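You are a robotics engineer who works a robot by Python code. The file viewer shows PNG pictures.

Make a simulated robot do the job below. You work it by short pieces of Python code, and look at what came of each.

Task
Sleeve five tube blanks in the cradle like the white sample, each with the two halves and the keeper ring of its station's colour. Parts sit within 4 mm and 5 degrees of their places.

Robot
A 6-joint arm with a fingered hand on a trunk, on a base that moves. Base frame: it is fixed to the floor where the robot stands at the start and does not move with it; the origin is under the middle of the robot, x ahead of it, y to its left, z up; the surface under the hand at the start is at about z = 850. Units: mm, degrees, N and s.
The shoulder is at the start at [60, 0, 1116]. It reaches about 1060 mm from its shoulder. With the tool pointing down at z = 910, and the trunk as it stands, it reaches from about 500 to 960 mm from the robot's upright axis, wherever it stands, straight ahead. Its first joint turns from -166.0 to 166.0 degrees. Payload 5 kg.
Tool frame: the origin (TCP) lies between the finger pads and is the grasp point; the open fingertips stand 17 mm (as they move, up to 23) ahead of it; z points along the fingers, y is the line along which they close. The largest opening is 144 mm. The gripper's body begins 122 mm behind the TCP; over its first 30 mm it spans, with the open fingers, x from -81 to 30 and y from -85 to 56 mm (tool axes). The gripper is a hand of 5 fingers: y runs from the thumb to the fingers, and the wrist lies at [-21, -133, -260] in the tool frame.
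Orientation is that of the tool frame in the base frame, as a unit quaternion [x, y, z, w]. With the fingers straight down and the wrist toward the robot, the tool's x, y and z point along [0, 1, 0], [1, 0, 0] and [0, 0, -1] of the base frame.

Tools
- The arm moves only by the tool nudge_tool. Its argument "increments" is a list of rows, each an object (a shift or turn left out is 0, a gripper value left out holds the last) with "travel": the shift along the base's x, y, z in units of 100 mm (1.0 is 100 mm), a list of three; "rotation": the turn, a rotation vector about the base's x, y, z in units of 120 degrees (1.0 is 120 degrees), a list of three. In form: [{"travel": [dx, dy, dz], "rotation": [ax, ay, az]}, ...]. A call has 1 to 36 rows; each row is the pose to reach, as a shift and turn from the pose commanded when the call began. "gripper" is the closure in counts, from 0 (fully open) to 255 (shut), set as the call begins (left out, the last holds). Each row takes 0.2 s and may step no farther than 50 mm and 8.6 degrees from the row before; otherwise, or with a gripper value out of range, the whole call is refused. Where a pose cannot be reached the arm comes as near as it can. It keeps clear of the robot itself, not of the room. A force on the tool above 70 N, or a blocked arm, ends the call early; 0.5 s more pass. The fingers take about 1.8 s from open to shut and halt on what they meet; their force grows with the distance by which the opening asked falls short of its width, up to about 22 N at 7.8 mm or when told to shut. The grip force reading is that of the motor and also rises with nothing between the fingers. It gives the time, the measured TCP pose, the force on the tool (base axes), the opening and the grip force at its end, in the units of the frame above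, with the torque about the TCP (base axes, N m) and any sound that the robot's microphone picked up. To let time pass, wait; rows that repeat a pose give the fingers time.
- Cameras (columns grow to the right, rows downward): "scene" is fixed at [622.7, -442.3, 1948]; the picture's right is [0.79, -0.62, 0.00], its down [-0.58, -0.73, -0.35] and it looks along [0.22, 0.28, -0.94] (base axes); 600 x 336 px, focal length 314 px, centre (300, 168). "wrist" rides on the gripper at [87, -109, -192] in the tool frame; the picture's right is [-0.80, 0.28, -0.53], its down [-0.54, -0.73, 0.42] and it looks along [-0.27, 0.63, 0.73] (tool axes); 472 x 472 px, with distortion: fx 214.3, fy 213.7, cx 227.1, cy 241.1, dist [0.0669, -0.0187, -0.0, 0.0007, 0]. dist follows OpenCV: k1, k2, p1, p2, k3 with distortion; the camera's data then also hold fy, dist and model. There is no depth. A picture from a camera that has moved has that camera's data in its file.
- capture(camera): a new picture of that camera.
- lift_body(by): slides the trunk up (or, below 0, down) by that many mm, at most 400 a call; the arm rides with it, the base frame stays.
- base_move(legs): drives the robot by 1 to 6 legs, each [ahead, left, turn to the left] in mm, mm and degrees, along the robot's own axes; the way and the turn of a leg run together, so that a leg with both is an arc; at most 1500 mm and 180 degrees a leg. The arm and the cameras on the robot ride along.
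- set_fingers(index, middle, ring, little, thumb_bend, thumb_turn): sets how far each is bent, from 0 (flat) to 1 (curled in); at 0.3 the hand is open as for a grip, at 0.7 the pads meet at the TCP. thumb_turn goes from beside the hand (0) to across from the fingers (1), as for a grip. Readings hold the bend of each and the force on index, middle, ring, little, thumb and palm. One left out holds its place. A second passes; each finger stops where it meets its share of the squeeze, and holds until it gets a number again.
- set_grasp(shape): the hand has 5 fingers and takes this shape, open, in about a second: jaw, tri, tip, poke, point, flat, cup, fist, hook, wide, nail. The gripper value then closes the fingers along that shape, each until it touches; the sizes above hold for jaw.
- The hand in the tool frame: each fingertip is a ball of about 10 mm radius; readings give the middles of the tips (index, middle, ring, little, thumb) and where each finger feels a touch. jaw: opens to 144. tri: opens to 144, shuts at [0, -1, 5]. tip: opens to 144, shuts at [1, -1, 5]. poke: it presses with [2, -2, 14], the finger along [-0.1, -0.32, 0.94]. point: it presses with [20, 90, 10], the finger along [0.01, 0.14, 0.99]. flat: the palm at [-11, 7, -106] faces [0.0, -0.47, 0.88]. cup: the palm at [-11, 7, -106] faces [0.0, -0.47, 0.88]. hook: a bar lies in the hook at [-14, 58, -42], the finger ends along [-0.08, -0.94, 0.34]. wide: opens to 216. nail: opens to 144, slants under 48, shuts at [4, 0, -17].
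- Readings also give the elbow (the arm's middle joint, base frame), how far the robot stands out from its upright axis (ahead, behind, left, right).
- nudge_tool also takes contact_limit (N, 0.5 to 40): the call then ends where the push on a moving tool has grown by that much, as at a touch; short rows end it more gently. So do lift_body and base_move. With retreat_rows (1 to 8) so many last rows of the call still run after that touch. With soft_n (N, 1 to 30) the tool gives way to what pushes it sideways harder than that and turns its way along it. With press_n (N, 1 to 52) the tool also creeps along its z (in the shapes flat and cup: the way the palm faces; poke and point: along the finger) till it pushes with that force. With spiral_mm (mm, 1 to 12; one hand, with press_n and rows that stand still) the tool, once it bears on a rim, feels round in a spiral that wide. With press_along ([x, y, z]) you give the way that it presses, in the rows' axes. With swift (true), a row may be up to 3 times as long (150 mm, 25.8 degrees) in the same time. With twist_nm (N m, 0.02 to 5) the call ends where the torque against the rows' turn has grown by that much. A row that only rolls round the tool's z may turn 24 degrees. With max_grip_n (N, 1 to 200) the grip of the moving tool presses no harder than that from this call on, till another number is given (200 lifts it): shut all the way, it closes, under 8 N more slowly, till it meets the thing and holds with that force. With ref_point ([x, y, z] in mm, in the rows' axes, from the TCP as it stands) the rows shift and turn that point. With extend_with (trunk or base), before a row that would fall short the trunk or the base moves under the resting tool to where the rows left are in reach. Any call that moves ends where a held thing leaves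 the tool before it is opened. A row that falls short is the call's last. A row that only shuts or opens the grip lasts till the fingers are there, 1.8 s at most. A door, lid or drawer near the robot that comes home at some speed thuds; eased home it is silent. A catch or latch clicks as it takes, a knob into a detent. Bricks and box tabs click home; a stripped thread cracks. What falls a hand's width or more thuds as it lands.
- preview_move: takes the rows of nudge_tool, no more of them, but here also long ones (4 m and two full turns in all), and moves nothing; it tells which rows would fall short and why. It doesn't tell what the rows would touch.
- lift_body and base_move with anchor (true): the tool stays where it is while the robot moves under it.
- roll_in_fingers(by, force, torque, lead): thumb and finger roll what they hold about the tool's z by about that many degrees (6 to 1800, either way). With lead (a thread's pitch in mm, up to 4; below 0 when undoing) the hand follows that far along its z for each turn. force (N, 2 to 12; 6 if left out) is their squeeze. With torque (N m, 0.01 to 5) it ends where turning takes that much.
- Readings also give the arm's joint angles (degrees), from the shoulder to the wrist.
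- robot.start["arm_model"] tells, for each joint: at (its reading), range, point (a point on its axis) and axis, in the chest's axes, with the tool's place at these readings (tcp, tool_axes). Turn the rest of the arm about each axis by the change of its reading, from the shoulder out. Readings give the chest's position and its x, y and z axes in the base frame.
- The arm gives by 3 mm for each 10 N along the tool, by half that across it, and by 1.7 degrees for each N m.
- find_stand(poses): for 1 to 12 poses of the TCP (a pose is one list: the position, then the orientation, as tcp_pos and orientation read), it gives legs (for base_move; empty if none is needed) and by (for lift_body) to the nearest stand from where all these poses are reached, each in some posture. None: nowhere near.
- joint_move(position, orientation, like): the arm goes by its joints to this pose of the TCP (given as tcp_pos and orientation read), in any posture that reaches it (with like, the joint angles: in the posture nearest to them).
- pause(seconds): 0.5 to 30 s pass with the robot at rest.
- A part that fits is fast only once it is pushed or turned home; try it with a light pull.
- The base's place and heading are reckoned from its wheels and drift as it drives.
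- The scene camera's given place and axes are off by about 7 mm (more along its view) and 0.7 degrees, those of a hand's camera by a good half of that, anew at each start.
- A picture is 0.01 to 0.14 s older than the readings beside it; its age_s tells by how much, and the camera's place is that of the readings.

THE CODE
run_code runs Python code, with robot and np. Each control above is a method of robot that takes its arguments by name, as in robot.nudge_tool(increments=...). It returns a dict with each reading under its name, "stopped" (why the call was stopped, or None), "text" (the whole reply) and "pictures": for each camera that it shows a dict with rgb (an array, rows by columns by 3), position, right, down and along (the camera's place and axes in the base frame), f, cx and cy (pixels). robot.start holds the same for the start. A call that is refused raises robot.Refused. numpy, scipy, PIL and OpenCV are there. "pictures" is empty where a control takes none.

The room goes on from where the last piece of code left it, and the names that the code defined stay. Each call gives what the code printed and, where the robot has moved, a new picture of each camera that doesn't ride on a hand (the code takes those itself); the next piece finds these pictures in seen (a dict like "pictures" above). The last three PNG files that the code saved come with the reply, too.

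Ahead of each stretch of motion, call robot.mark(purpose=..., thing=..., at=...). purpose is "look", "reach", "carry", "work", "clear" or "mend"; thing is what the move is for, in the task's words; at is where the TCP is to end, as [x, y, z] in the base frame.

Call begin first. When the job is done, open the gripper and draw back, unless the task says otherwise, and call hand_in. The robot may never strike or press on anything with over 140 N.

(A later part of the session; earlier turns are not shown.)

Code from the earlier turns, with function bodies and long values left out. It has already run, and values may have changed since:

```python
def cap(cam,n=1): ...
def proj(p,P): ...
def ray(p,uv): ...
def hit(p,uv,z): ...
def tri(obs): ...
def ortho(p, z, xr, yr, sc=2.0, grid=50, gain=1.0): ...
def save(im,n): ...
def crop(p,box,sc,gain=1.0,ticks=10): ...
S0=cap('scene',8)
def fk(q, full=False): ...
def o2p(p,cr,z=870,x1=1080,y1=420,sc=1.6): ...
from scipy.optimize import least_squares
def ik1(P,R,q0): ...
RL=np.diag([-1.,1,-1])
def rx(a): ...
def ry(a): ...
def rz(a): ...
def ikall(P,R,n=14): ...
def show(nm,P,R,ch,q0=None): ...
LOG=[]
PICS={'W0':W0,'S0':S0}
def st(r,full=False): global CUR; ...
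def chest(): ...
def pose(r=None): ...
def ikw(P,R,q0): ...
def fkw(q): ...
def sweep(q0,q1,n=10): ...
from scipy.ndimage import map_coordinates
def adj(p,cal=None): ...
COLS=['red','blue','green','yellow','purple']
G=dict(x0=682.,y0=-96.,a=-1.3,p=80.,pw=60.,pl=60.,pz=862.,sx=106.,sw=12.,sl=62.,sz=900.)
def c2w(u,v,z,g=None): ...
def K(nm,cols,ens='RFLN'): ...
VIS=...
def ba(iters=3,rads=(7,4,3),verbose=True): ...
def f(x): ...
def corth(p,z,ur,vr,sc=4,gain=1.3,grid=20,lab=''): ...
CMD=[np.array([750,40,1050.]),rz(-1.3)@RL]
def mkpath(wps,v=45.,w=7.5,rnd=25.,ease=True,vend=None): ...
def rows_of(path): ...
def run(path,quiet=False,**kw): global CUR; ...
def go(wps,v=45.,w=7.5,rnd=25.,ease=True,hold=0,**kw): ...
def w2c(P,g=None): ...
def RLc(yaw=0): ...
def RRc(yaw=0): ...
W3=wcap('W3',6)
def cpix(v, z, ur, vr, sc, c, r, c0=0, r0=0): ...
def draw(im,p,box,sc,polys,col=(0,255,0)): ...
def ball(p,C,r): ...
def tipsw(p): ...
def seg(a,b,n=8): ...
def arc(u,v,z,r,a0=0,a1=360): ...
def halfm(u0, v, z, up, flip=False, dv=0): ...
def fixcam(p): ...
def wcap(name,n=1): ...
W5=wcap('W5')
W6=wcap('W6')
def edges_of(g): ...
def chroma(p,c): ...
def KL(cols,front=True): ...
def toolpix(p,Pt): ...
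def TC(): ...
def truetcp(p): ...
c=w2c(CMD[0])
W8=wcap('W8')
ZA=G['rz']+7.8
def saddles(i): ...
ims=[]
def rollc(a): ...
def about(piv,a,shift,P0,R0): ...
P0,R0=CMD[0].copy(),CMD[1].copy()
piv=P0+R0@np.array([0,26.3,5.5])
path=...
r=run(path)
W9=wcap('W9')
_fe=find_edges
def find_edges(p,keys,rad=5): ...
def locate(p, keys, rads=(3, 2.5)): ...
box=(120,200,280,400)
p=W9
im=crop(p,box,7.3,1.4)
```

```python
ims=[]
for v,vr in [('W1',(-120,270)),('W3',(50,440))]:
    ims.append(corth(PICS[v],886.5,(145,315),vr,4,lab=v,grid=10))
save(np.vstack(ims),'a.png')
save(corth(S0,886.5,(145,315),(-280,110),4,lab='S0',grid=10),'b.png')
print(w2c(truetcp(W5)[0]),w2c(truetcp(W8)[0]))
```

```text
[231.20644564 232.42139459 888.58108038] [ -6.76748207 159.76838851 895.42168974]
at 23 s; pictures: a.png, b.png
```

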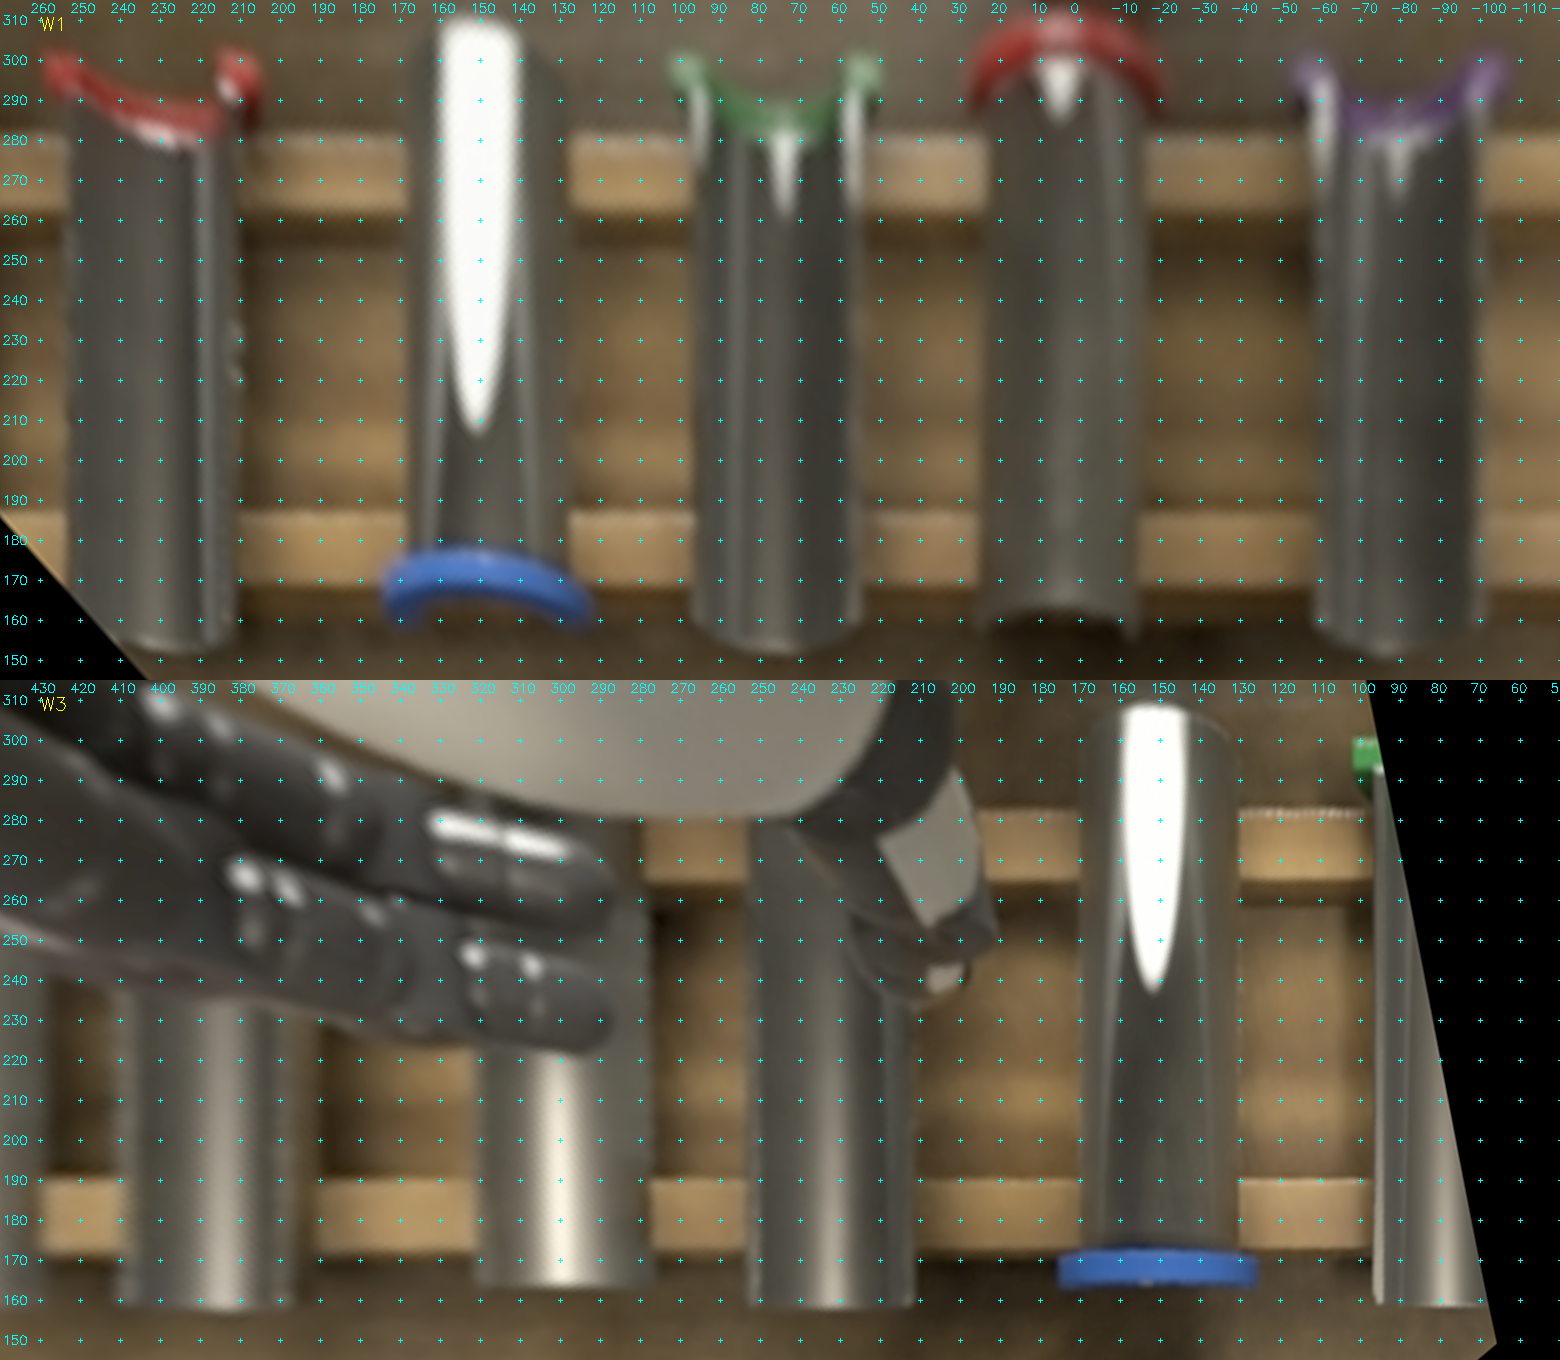

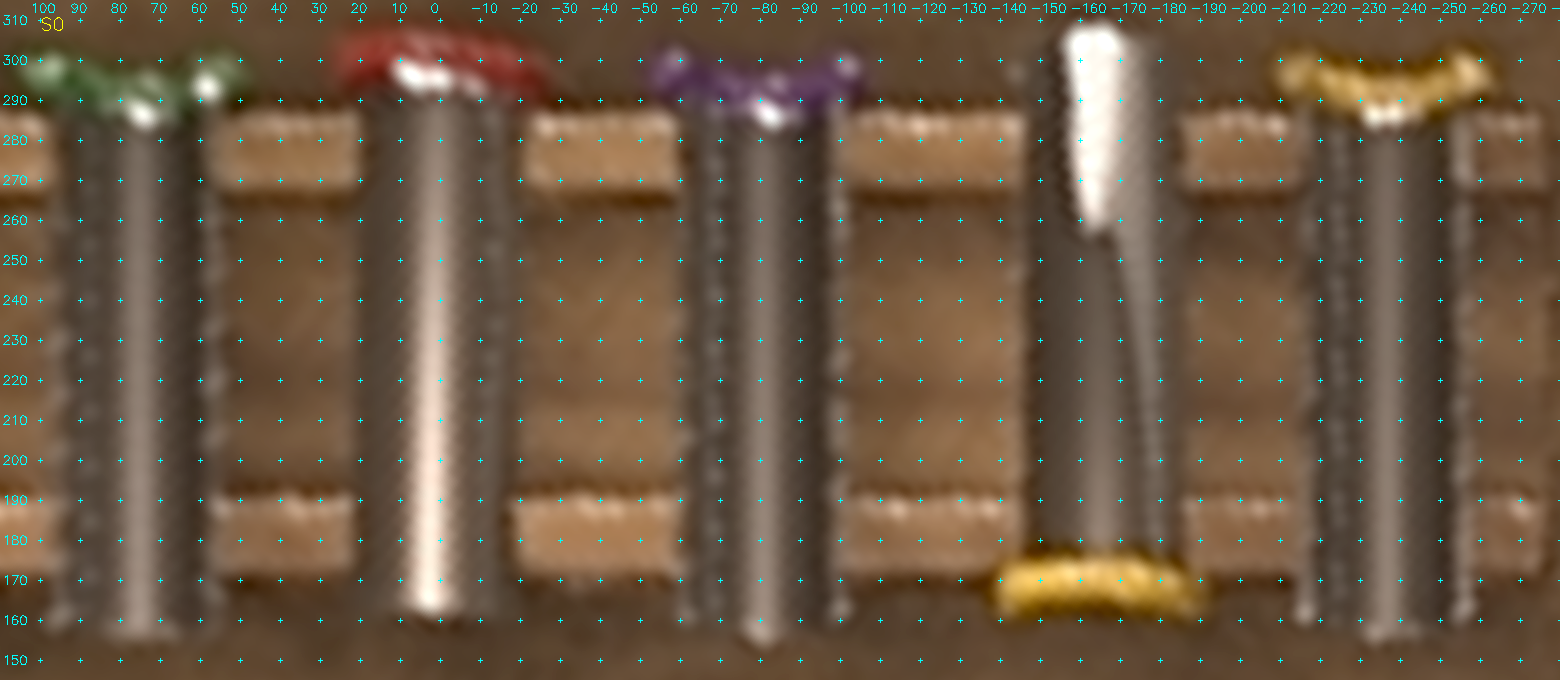

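```python
HL=142.3; FT=7.
STV={c:(2-i)*G['p'] for i,c in enumerate(COLS)}
def sample(p,P,ch='lum'):
    uv=proj(adj(p),P); im=p['rgbf']
    im={'lum':lambda:im.mean(2),'rb':lambda:(im[...,0]-im[...,2])/(im.mean(2)+10)*100}.get(ch,lambda:chroma(p,ch))()
    return map_coordinates(im,[uv[...,1],uv[...,0]],order=1,mode='nearest')
from scipy.ndimage import gaussian_filter1d
def edge1d(x,pr,sign=0,sig=6):
    g=gaussian_filter1d(pr,sig,order=1,mode='nearest'); g=np.abs(g) if sign==0 else g*sign; j=np.argmax(g)
    w=np.clip(g-.5*g[j],0,None)*(np.abs(x-x[j])<2.5); return (w*x).sum()/w.sum()
def near_end(p,v,z,up=False,u0=-79.5,ch='rb',R=19):
    us=np.arange(u0-7,u0+7,.1); a=np.radians(np.linspace(40,140,11))*(1 if up else -1)
    P=c2w(us[:,None]+0*a,v+R*np.cos(a)+0*us[:,None],z+R*np.sin(a)+0*us[:,None])
    return edge1d(us,sample(p,P,ch).mean(1),-1 if ch=='rb' else 0)
print('seated red',near_end(W9,STV['red'],ZA),'W8',near_end(W8,STV['red']-1.3,ZA),'W6',near_end(W6,162,928), 'rack',near_end(W3,232,886.5,u0=159))
def keys_for(col):
    i=COLS.index(col); ks=K('p',[col],'R')
    if i<4: n=COLS[i+1]; ks+=K('p',[n],'RFL')+K('s',[n],'LFN')+KL([n])
    return ks
def fetch_lower(col,v,via,z=890.5,grip=164):
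    robot.mark(purpose='reach',thing=col+' lower half',at=c2w(231.5,v+.8,z).round().tolist())
    go(via+[(c2w(225,v+.8,955),RLc()),(c2w(231.5,v+.8,915),RLc())],v=42,gripper=grip)
    r=go([(c2w(231.5,v+.8,z),None)],v=10,ease=False,contact_limit=4)
    p=wcap('g_'+col); print('tcp',w2c(p['tcp']).round(1),'near end',near_end(p,v,886.5,u0=159))
    return r
r=fetch_lower('purple',-80,[(c2w(10,150,965),rollc(2)@RLc())])
p=PICS['g_purple']; box=(100,200,280,380); im=crop(p,box,6,1.4)
draw(im,p,box,6,halfm(158.7,-80,886.5,False)); draw(im,p,box,6,[ball(p,c,9) for c in tipsw(p)[[0,1,4]]],(255,0,255)); save(im,'a.png')
```

```text
seated red -79.23693333065043 W8 -78.84745083864442 W6 -80.19877490577764 rack 158.35657235627448
t 26.5 tcp [913.8, -177.3, 917.0] q [0.013, 1.0, 0.0, 0.0] F [-0.2, 0.6, -0.4] T [0.03, 0.02, 0.02] w 50.0 gf 0.1 stop None
   J [21.4, 48.2, 0.0, 67.9, -115.8, -96.2, 88.2] ff [0.1, 0.1, 0.0, 0.0, 0.0, 0.0] tips [[11.9, 35.9, 5.9], [-13.4, 35.9, 6.2], [-35.9, -10.5, -78.2], [-51.2, -11.8, -87.1], [0.7, -37.6, 4.5]]
   err [-0.1  1.1  2. ] [0.   0.   0.01] uvz [231.3 -78.1 917. ] 
t 27.8 tcp [913.6, -179.2, 891.1] q [0.013, 1.0, 0.0, -0.001] F [0.0, -0.1, -1.0] T [0.02, 0.0, 0.01] w 50.0 gf 0.0 stop None
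   J [21.4, 50.0, 0.0, 68.4, -116.6, -93.7, 85.8] ff [0.0, 0.1, 0.0, 0.1, 0.0, 0.0] tips [[11.9, 35.9, 5.9], [-13.4, 35.9, 6.2], [-35.9, -10.5, -78.2], [-51.2, -11.8, -87.1], [0.7, -37.6, 4.5]]
   err [-0.3 -0.8  0.6] [0.   0.11 0.01] uvz [231.2 -80.  891.1] 
tcp [231.1 -79.7 891.3] near end 158.3297586841203
at 28 s; pictures: scene, a.png
```

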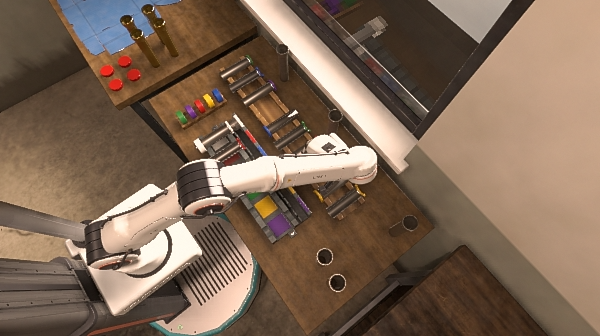

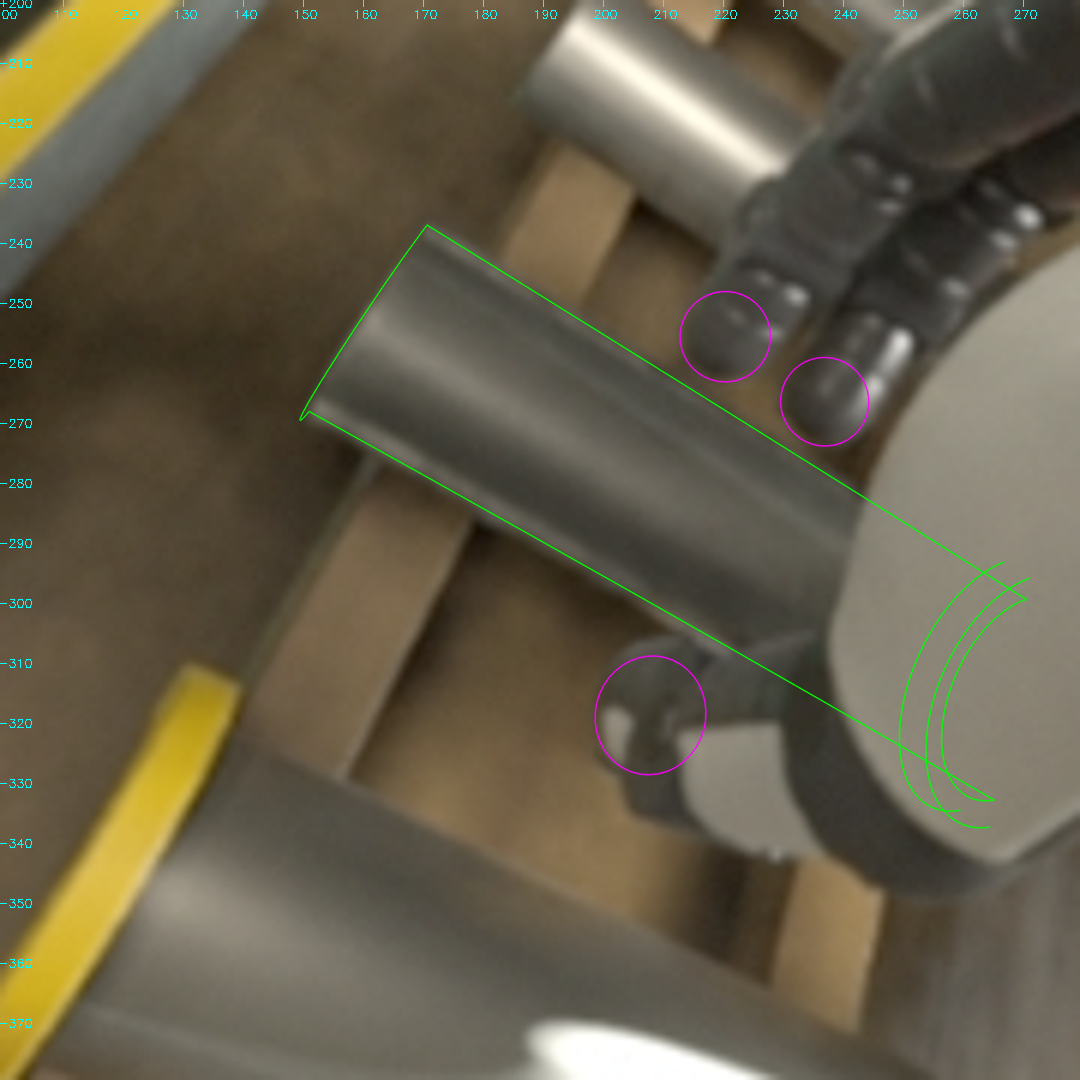

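```python
def carry_lower(col,v):
    r=run([tuple(CMD)],gripper=255,max_grip_n=10); print(r.get('touch'))
    if r['width']<28: print('NOT HELD'); return r
    vs=STV[col]+1.3
    robot.mark(purpose='carry',thing=col+' lower half',at=c2w(-6.6,vs,899).round().tolist())
    r=go([(c2w(231,v+.8,935),None),(c2w(190,v+(vs-v)*.25,962),None),(c2w(25,vs,958),None),(c2w(-6.3,vs,920),None)],v=42,hold=1); print(r.get('touch'))
    p=wcap('h_'+col); locate(p,keys_for(col)+(K('p',['purple'],'RF')+KL(['purple']) if col=='purple' else []))
    t=w2c(truetcp(p)[0]); print('near end',near_end(p,t[1]-1.3,t[2]-1),'cmd',w2c(CMD[0]))
    box=(110,200,290,400); im=crop(p,box,6,1.4)
    draw(im,p,box,6,halfm(t[0]-72.8,t[1]-1.3,t[2]-1,False)); draw(im,p,box,6,saddles(COLS.index(col)),(255,255,0)); save(im,'a.png')
    return r
r=carry_lower('purple',-80)
```

```text
t 29.3 tcp [913.7, -179.0, 890.9] q [0.013, 1.0, 0.0, -0.001] F [-1.0, -0.4, -0.4] T [0.0, -0.01, 0.01] w 36.8 gf 9.6 stop None
   J [21.5, 50.1, 0.0, 68.3, -116.5, -93.8, 85.8] ff [3.9, 4.4, 0.0, 0.0, 8.8, 0.0] tips [[12.3, 27.7, 4.9], [-12.4, 28.0, 5.0], [-36.3, -9.7, -85.9], [-51.3, -10.2, -94.4], [0.4, -30.5, 3.8]]
   err [-0.2 -0.6  0.4] [0.   0.11 0.01] uvz [231.3 -79.8 890.9] 
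[[12.2, 20.0, 3.3], [-12.1, 20.3, 4.3], None, None, [0.6, -22.5, 2.8]]
t 31.8 tcp [674.4, -253.4, 921.4] q [0.014, 1.0, 0.001, 0.0] F [-0.2, 0.4, -2.5] T [0.0, -0.01, 0.0] w 36.5 gf 9.9 stop None
   J [39.5, 22.8, 0.0, 109.1, -124.1, -89.3, 63.8] ff [4.1, 4.6, 0.0, 0.0, 8.7, 0.0] tips [[12.3, 27.7, 4.9], [-12.4, 28.0, 5.0], [-35.3, -7.0, -92.9], [-52.6, -7.7, -100.3], [0.4, -30.5, 3.8]]
   err [ 0.3 -1.7  1.4] [ 0.11 -0.   -0.11] uvz [  -6.  -160.5  921.4] 
[[11.4, 20.6, 4.6], [-12.1, 20.6, 4.0], None, None, [0.1, -22.0, 4.0]]
locate n 16 dp [ 0.49 -0.8   0.08 -0.01 -0.02 -0.01] rms 0.5 tcp [  -6.  -161.3  922.2]
near end -79.06620001934277 cmd [  -6.3        -158.76385499  920.        ]
at 32 s; pictures: scene, a.png
```

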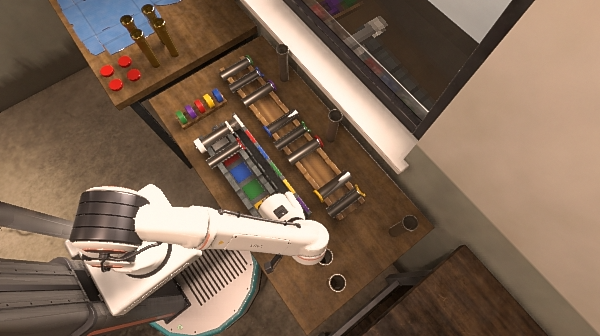

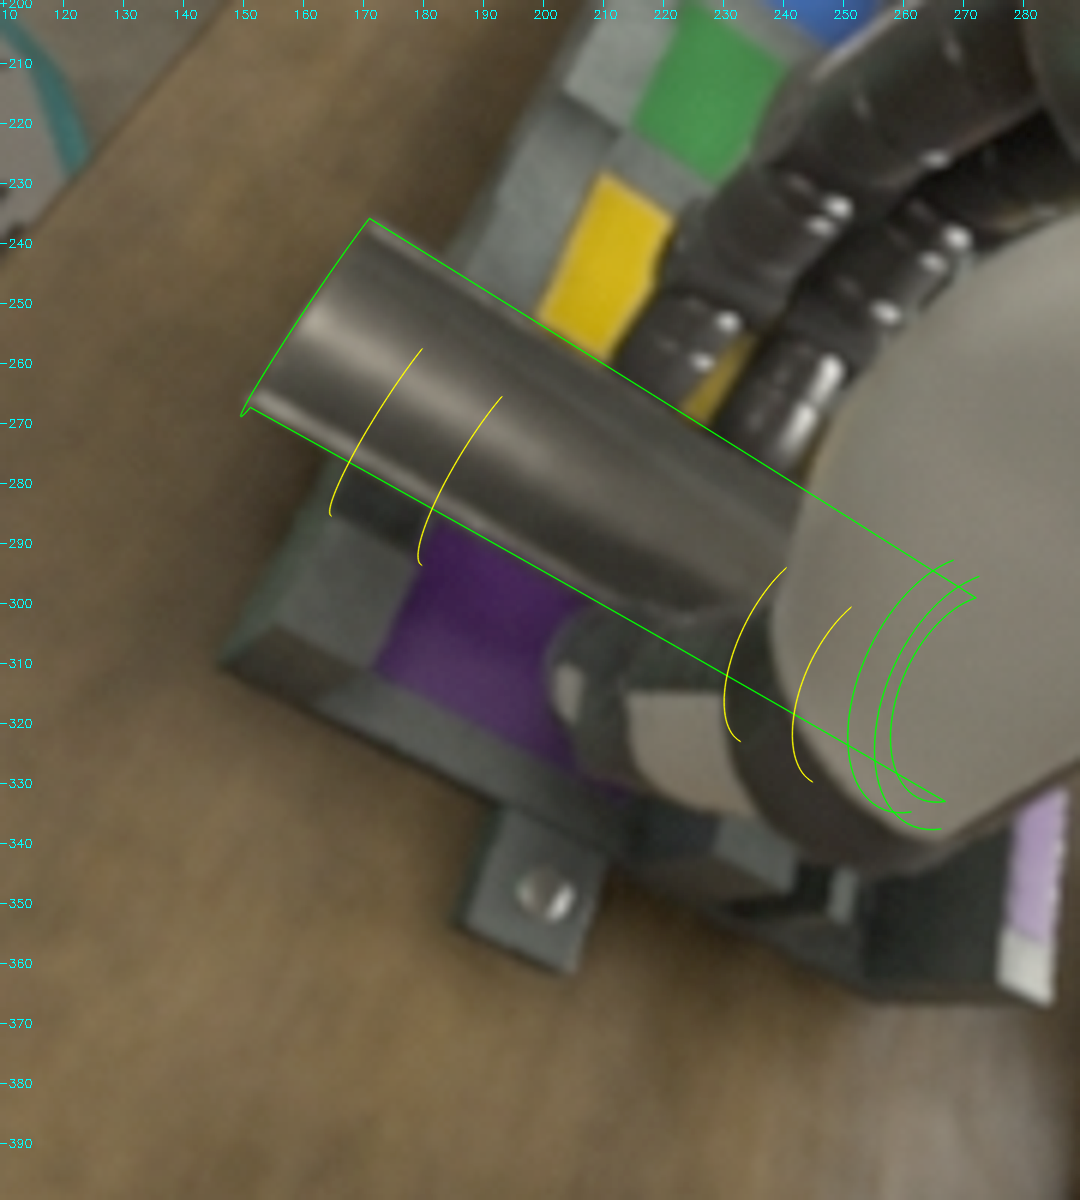

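```python
def seat_lower(col,u=-6.2):
    vs=STV[col]+1.2
    r=go([(c2w(u,vs,910),None),(c2w(u,vs,893),None)],v=6,ease=False,contact_limit=3); print(r.get('touch'))
    p=wcap('s_'+col); locate(p,keys_for(col)+(K('p',['purple'],'RF')+K('s',['purple'],'RFN') if col=='purple' else []))
    print('near end',near_end(p,STV[col],ZA))
    box=(110,200,290,400); im=crop(p,box,6,1.4)
    draw(im,p,box,6,halfm(-79.3,STV[col],ZA,False)); save(im,'a.png')
    return r
r=seat_lower('purple')
```

```text
t 33.5 tcp [673.4, -252.2, 898.7] q [0.013, 1.0, 0.0, 0.0] F [-0.3, -0.4, -2.2] T [0.04, -0.01, -0.01] w 36.4 gf 9.3 stop stopped in row 5: the force on the tool changed by as much as was asked; the commanded pose now lies on the row's line, as far along as the tool got
   J [39.3, 24.8, 0.0, 109.7, -124.9, -86.3, 61.4] ff [4.1, 4.7, 0.0, 0.0, 8.8, 0.0] tips [[12.3, 27.7, 4.9], [-12.4, 28.0, 5.0], [-35.3, -7.0, -92.9], [-52.6, -7.7, -100.3], [0.4, -30.5, 3.8]]
   TEXT: time_s: 33.5 | stopped in row 5: the force on the tool changed by as much as was asked; the commanded pose now lies on the row's line, as far along as the tool got
   err [-0.8 -0.4  5.7] [0.   0.   0.01] uvz [  -7.  -159.3  898.7] 
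[[11.9, 19.9, 4.8], [-11.9, 20.2, 4.3], None, None, [0.4, -21.1, 2.3]]
locate n 11 dp [ 0.83 -0.15  0.3  -0.   -0.03 -0.01] rms 0.47 tcp [  -5.8 -159.4  899.6]
near end -78.82433960397623
at 34 s; pictures: scene, a.png
```

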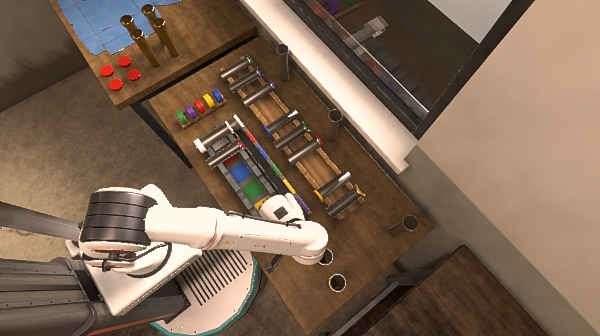

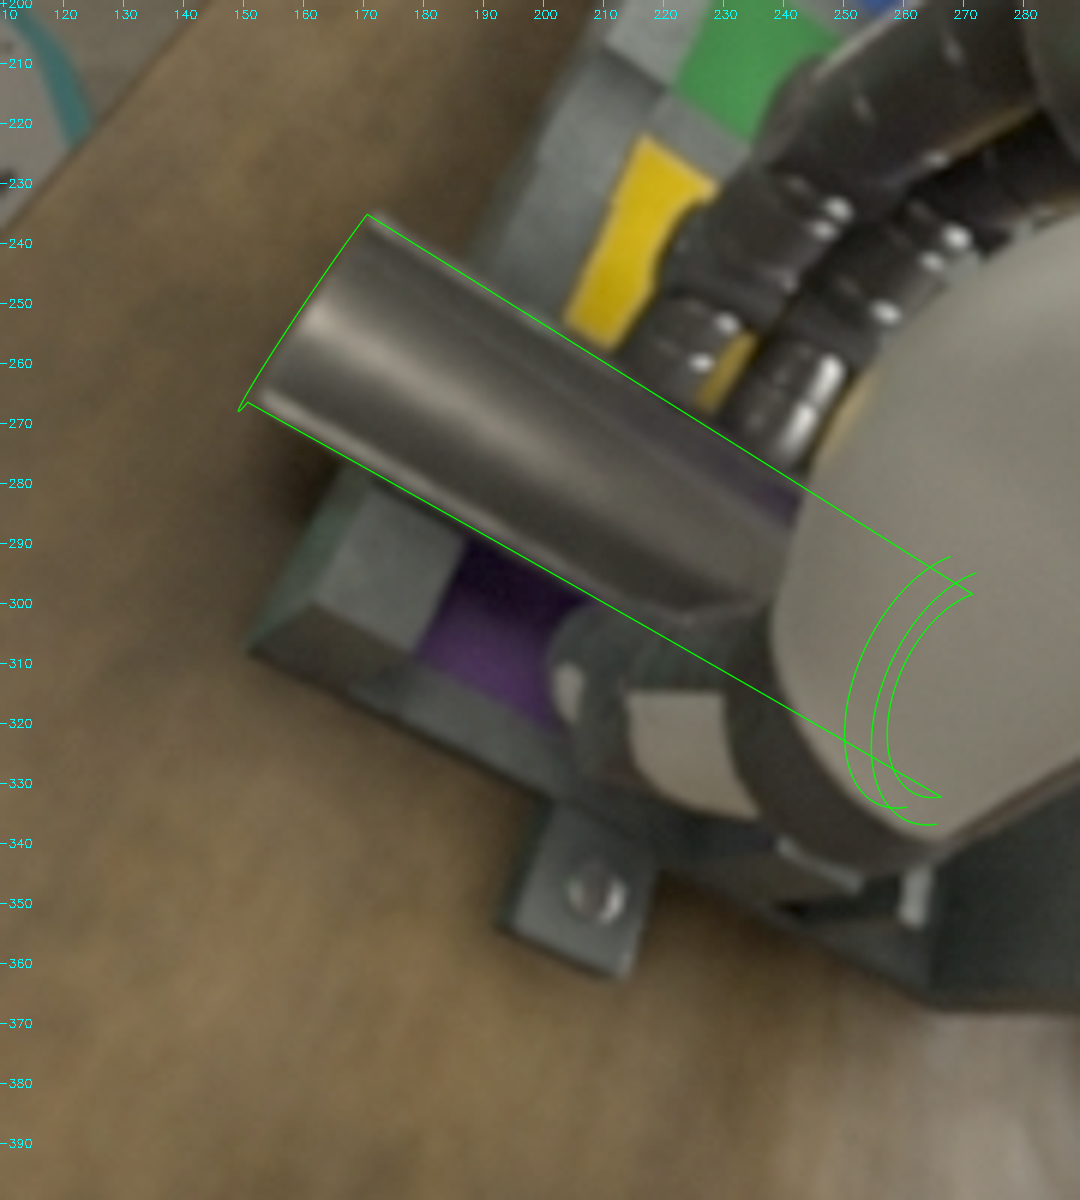

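```python
def release(col,what,grip=164,dz=42):
    c=w2c(CMD[0]); CMD[1]=RLc() if abs(CMD[1][0,0]+1)<.1 else RRc()
    robot.mark(purpose='clear',thing=col+' '+what,at=c2w(c[0],c[1],c[2]+dz).round().tolist())
    path=[(c2w(c[0],c[1],c[2]+d),CMD[1]) for d in (0,0,4,16,dz*.75,dz)]
    return run(path,gripper=grip)
def check_lower(col):
    p=wcap('c_'+col); locate(p,keys_for(col)+(K('p',['purple'],'RF')+K('s',['purple'],'RFN') if col=='purple' else []))
    print(col,'seated near end',near_end(p,STV[col],ZA))
    box=(110,220,290,400); im=crop(p,box,4,1.4); draw(im,p,box,4,halfm(-79.3,STV[col],ZA,False)); return im
release('purple','lower half'); i1=check_lower('purple')
r=fetch_lower('yellow',-236,[(c2w(40,-170,962),RLc())])
p=PICS['g_yellow']; box=(110,210,290,390); im=crop(p,box,4,1.4)
draw(im,p,box,4,halfm(158.5,-236,886.5,False)); draw(im,p,box,4,[ball(p,c,9) for c in tipsw(p)[[0,1,4]]],(255,0,255)); save(np.hstack([i1,im]),'a.png')
```

```text
t 36.2 tcp [672.6, -252.3, 941.9] q [0.013, 1.0, 0.0, 0.0] F [-0.3, -0.8, 0.1] T [0.01, 0.0, 0.01] w 50.8 gf 0.1 stop None
   J [39.4, 20.6, 0.0, 108.7, -123.3, -92.1, 66.3] ff [0.0, 0.0, 0.1, 0.0, 0.0, 0.0] tips [[12.9, 35.5, 4.6], [-11.9, 36.1, 4.6], [-34.7, -9.9, -79.1], [-52.1, -10.4, -88.4], [0.0, -37.3, 4.2]]
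   err [-0.8 -0.1  1.2] [0.   0.   0.01] uvz [  -7.8 -159.4  941.9] 
locate n 11 dp [ 0.34 -0.12  0.21 -0.   -0.03 -0.01] rms 0.37 tcp [  -7.4 -159.2  942.6]
purple seated near end -79.58526037142184
t 38.3 tcp [909.2, -334.1, 913.7] q [0.013, 1.0, 0.001, -0.002] F [0.3, 0.5, -1.1] T [0.0, 0.03, -0.01] w 50.8 gf 0.0 stop None
   J [32.7, 64.2, 0.0, 39.5, -108.3, -119.2, 97.6] ff [0.0, 0.0, 0.1, 0.0, 0.1, 0.1] tips [[12.9, 35.5, 4.6], [-11.9, 36.1, 4.6], [-34.7, -9.9, -79.1], [-52.1, -10.4, -88.4], [0.0, -37.3, 4.2]]
   err [-0.7  0.2 -1.3] [0.12 0.23 0.01] uvz [ 230.8 -235.   913.7] 
t 39.6 tcp [909.4, -333.6, 891.0] q [0.013, 1.0, 0.002, -0.001] F [-0.2, -0.3, 2.3] T [0.06, 0.01, -0.03] w 50.9 gf 0.1 stop None
   J [32.8, 65.1, 0.0, 41.0, -110.2, -115.9, 94.3] ff [0.1, 1.5, 0.0, 0.0, 0.0, 0.0] tips [[12.9, 35.5, 4.6], [-12.5, 34.7, 5.0], [-34.7, -9.9, -79.1], [-52.1, -10.4, -88.4], [0.0, -37.3, 4.2]]
   err [-0.5  0.7  0.5] [0.23 0.11 0.01] uvz [ 231.  -234.5  891. ] 
tcp [ 231.1 -233.7  891.1] near end 158.2710900731362
at 40 s; pictures: scene, a.png
```

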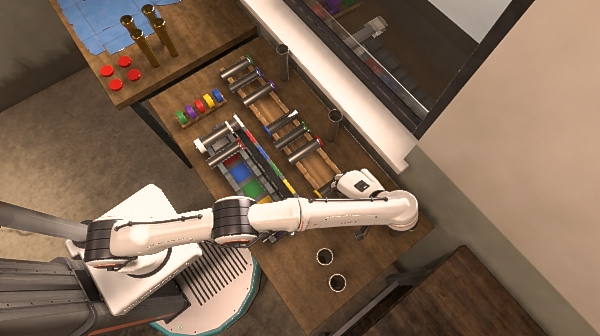

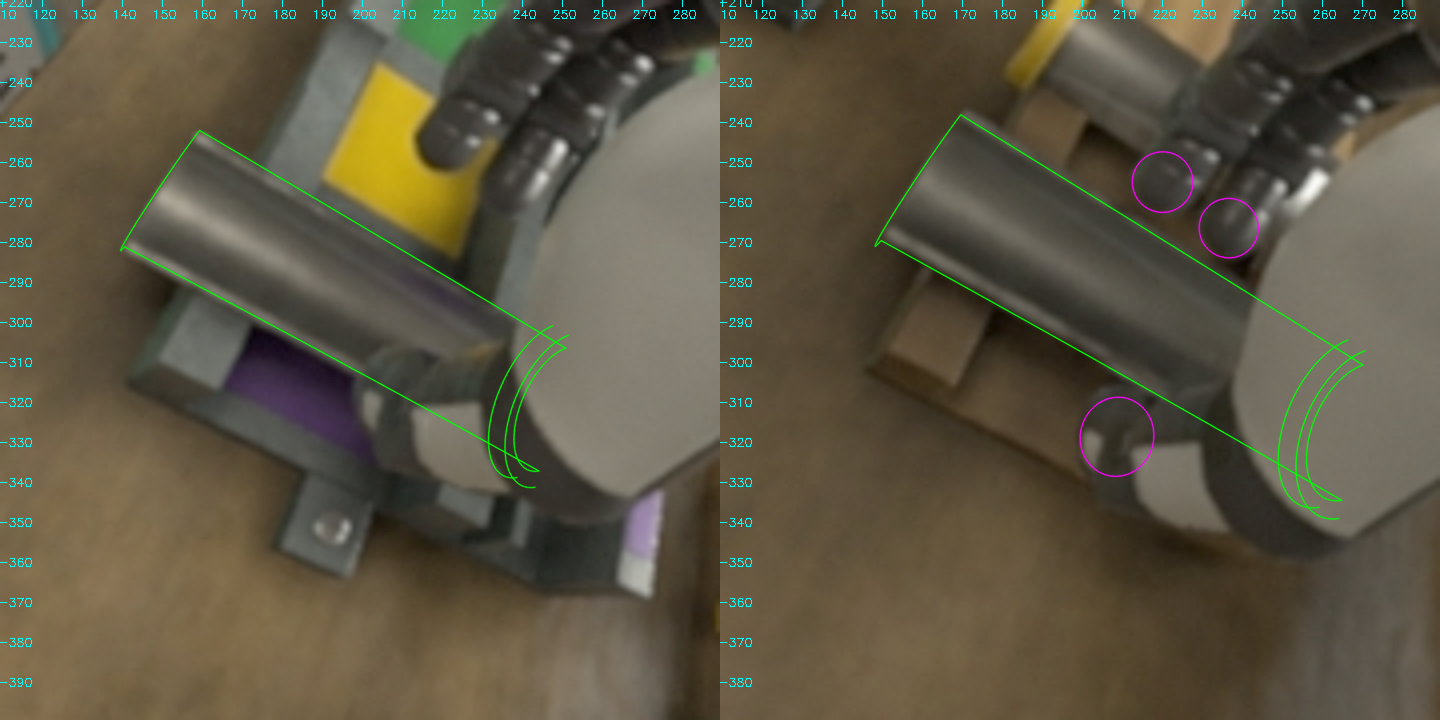

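```python
r=carry_lower('yellow',-236)
```

```text
t 40.9 tcp [909.7, -333.8, 890.6] q [0.013, 1.0, 0.001, -0.001] F [0.0, 0.8, 0.5] T [0.01, -0.02, 0.01] w 36.7 gf 9.6 stop None
   J [32.8, 65.2, 0.0, 40.9, -110.3, -115.8, 94.2] ff [2.7, 3.2, 0.1, 0.1, 5.8, 0.0] tips [[11.5, 26.0, 5.7], [-12.6, 27.1, 6.9], [-34.5, -10.1, -81.0], [-52.1, -11.3, -90.1], [0.1, -31.9, 4.1]]
   err [-0.2  0.5  0.1] [0.12 0.11 0.01] uvz [ 231.3 -234.7  890.6] 
[[11.9, 19.3, 4.5], [-11.5, 19.1, 4.4], None, None, [-0.3, -22.5, 3.4]]
t 43.5 tcp [677.0, -171.1, 920.8] q [0.013, 1.0, 0.0, 0.001] F [0.4, 0.4, -2.3] T [0.01, 0.0, 0.01] w 34.4 gf 9.8 stop None
   J [31.3, 16.9, 0.0, 117.9, -122.4, -82.2, 64.8] ff [4.5, 5.1, 0.0, 0.1, 9.5, 0.0] tips [[13.1, 27.0, 5.3], [-13.1, 26.6, 6.4], [-35.0, -5.4, -93.0], [-52.9, -6.7, -100.3], [0.4, -31.4, 5.1]]
   err [0.8 0.6 0.8] [-0.   -0.11  0.01] uvz [ -5.5 -78.1 920.8] 
[[13.3, 18.9, 3.9], [-13.2, 19.2, 3.4], None, None, [0.8, -22.3, 3.9]]
locate n 41 dp [-0.04 -0.28 -0.35 -0.01  0.02 -0.01] rms 0.37 tcp [ -5.9 -78.5 921.1]
near end -78.6673439146934 cmd [ -6.3        -78.73192749 920.        ]
at 44 s; pictures: scene, a.png
```

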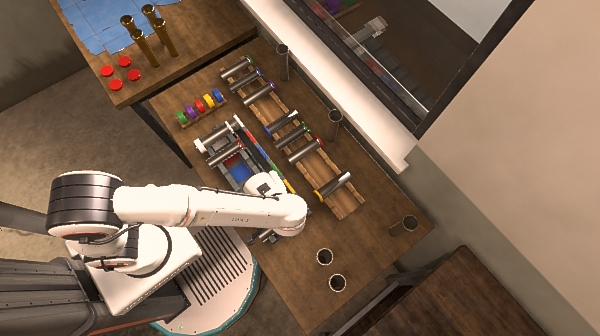

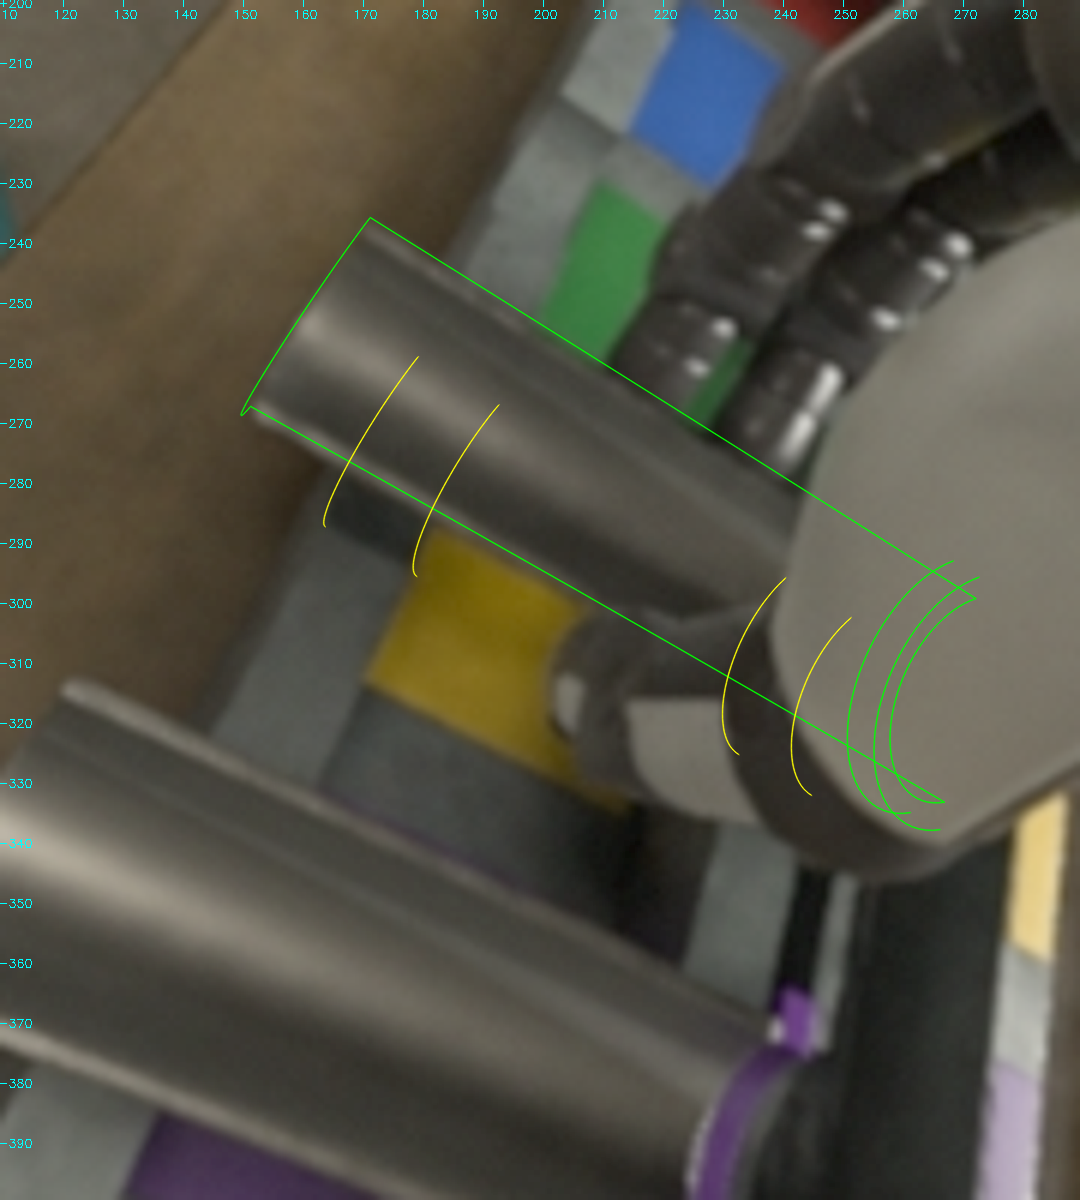

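```python
def keys_for(col):
    i=COLS.index(col); ks=K('p',[col],'R')+K('s',[col],'RFN')
    if i<4: n=COLS[i+1]; ks+=K('s',[n],'LFN')+KL([n])
    return ks
r=seat_lower('yellow',-6.5)
if r['tcp_pos'][2]<900.8:
    release('yellow','lower half'); i1=check_lower('yellow')
    r=fetch_lower('green',76,[(c2w(40,-60,962),RLc())],grip=168)
    p=PICS['g_green']; box=(110,210,290,390); im=crop(p,box,4,1.4)
    draw(im,p,box,4,halfm(158.5,76,886.5,False)); draw(im,p,box,4,[ball(p,c,9) for c in tipsw(p)[[0,1,4]]],(255,0,255)); save(np.hstack([i1,im]),'b.png')
```

```text
t 45.3 tcp [676.1, -171.1, 900.9] q [0.013, 1.0, 0.0, 0.0] F [-0.1, -0.8, -0.9] T [0.03, -0.02, -0.03] w 34.4 gf 10.2 stop stopped in row 5: the force on the tool changed by as much as was asked; the commanded pose now lies on the row's line, as far along as the tool got
   J [31.3, 19.3, 0.0, 118.4, -122.8, -79.2, 62.1] ff [4.4, 5.0, 0.1, 0.0, 9.7, 0.0] tips [[12.4, 26.3, 5.6], [-13.2, 26.3, 5.5], [-35.0, -5.4, -93.0], [-52.9, -6.7, -100.3], [-0.8, -32.3, 4.5]]
   TEXT: time_s: 45.3 | stopped in row 5: the force on the tool changed by as much as was asked; the commanded pose now lies on the row's line, as far along as the tool got
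   err [0.1 0.7 7.9] [0.   0.   0.01] uvz [ -6.4 -78.1 900.9] 
[[13.6, 18.0, 3.8], [-13.3, 18.6, 4.3], None, None, [-1.2, -22.7, 3.5]]
locate n 43 dp [-0.01  0.09 -1.    0.01  0.02 -0.  ] rms 0.72 tcp [ -6.1 -78.5 899.5]
near end -78.83049084445726
at 45 s; pictures: scene, a.png
```

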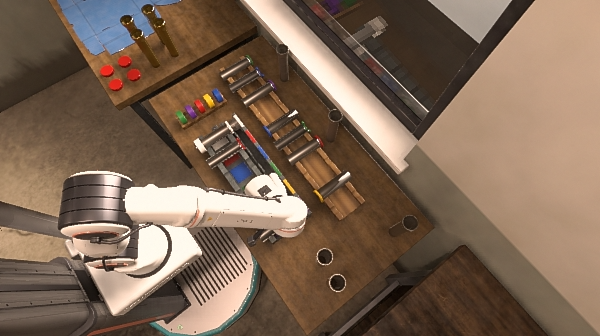

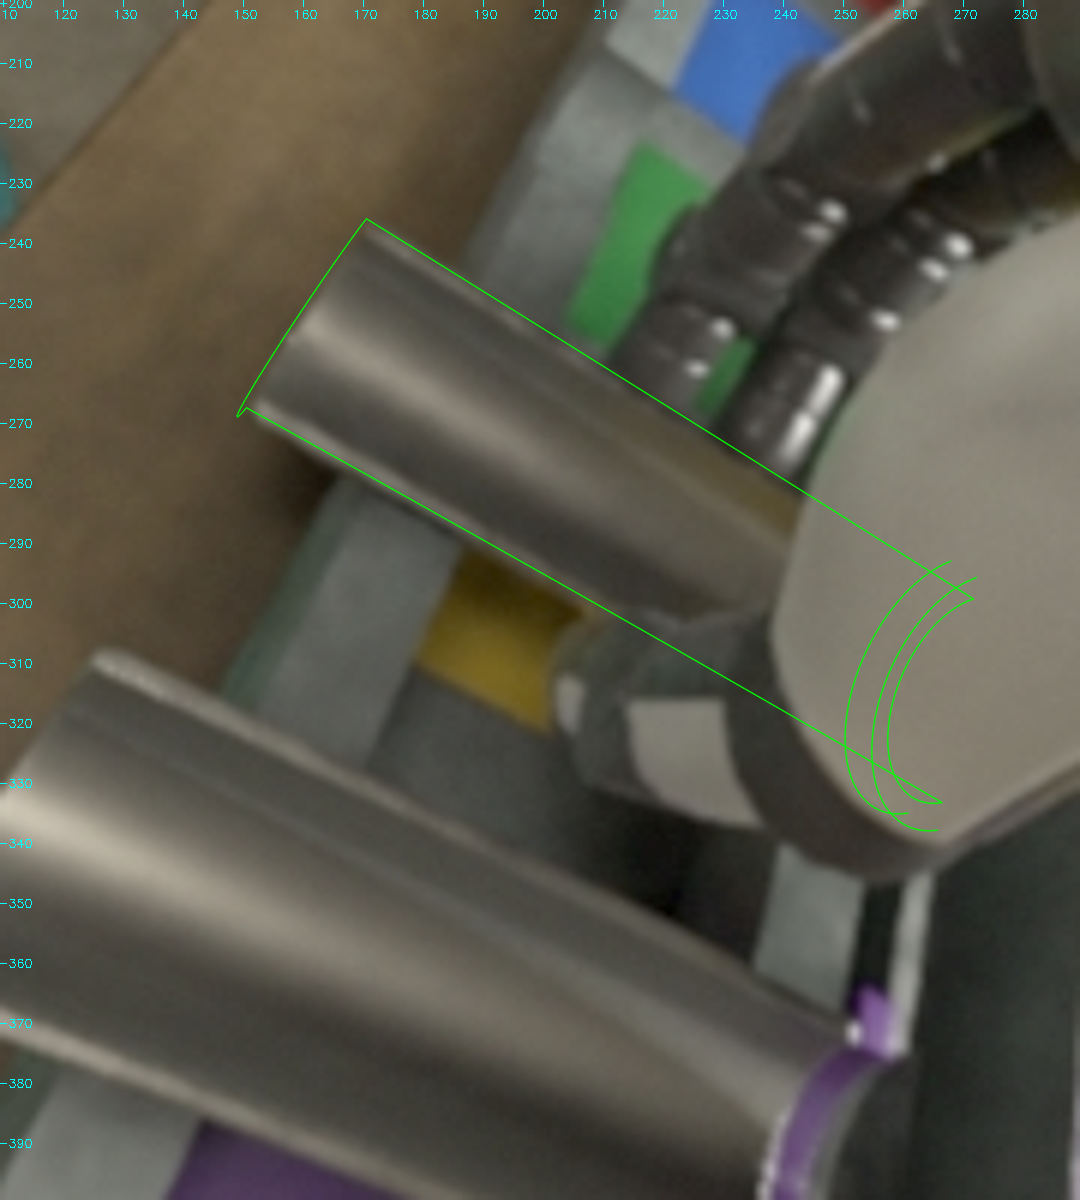

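```python
CMD[0]=c2w(-6.5,STV['yellow']+1.3,899.7)
release('yellow','lower half'); i1=check_lower('yellow')
r=fetch_lower('green',76,[(c2w(40,-60,962),RLc())],grip=168)
p=PICS['g_green']; box=(110,210,290,390); im=crop(p,box,4,1.4)
draw(im,p,box,4,halfm(158.5,76,886.5,False)); draw(im,p,box,4,[ball(p,c,9) for c in tipsw(p)[[0,1,4]]],(255,0,255)); save(np.hstack([i1,im]),'b.png')
```

```text
t 48.1 tcp [677.5, -170.8, 941.1] q [0.013, 1.0, 0.0, 0.0] F [0.7, -0.1, -0.6] T [-0.01, 0.03, 0.04] w 49.8 gf 0.0 stop None
   J [31.2, 14.8, 0.0, 117.1, -121.8, -85.1, 67.6] ff [0.1, 0.0, 0.0, 0.0, 0.0, 0.1] tips [[13.3, 35.7, 6.2], [-12.4, 36.2, 6.5], [-34.7, -9.7, -79.2], [-52.6, -11.6, -88.0], [0.2, -37.6, 5.2]]
   err [ 1.5  0.9 -0.6] [0.   0.   0.01] uvz [ -5.1 -77.8 941.1] 
locate n 44 dp [ 0.03 -0.06  0.51 -0.   -0.02  0.  ] rms 0.62 tcp [ -5.1 -78.1 942. ]
yellow seated near end -78.1836506012248
t 51.1 tcp [915.9, -24.7, 915.6] q [0.013, 1.0, 0.0, 0.0] F [-0.7, 0.1, -0.1] T [0.01, -0.02, 0.01] w 47.6 gf 0.0 stop None
   J [8.3, 42.2, 0.0, 78.4, -116.7, -82.5, 89.4] ff [0.1, 0.1, 0.0, 0.0, 0.0, 0.0] tips [[13.6, 34.7, 5.5], [-12.5, 34.9, 5.3], [-34.7, -9.7, -79.2], [-52.6, -11.6, -88.0], [-0.4, -35.8, 5.5]]
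   err [-2.1 -2.3  0.6] [0.   0.   0.01] uvz [229.4  74.5 915.6] 
t 52.6 tcp [918.0, -22.4, 889.7] q [0.013, 1.0, 0.0, -0.001] F [0.5, -0.1, 0.9] T [-0.01, 0.01, 0.0] w 47.6 gf 0.1 stop None
   J [8.3, 44.2, 0.0, 78.8, -116.9, -80.2, 87.0] ff [0.0, 0.0, 0.1, 0.0, 0.0, 0.1] tips [[13.6, 34.7, 5.5], [-12.5, 34.9, 5.3], [-34.7, -9.7, -79.2], [-52.6, -11.6, -88.0], [-0.4, -35.8, 5.5]]
   err [-0.   0.  -0.8] [0.   0.11 0.01] uvz [231.5  76.8 889.7] 
tcp [230.8  76.3 890.2] near end 158.12618539452419
at 53 s; pictures: scene, b.png
```

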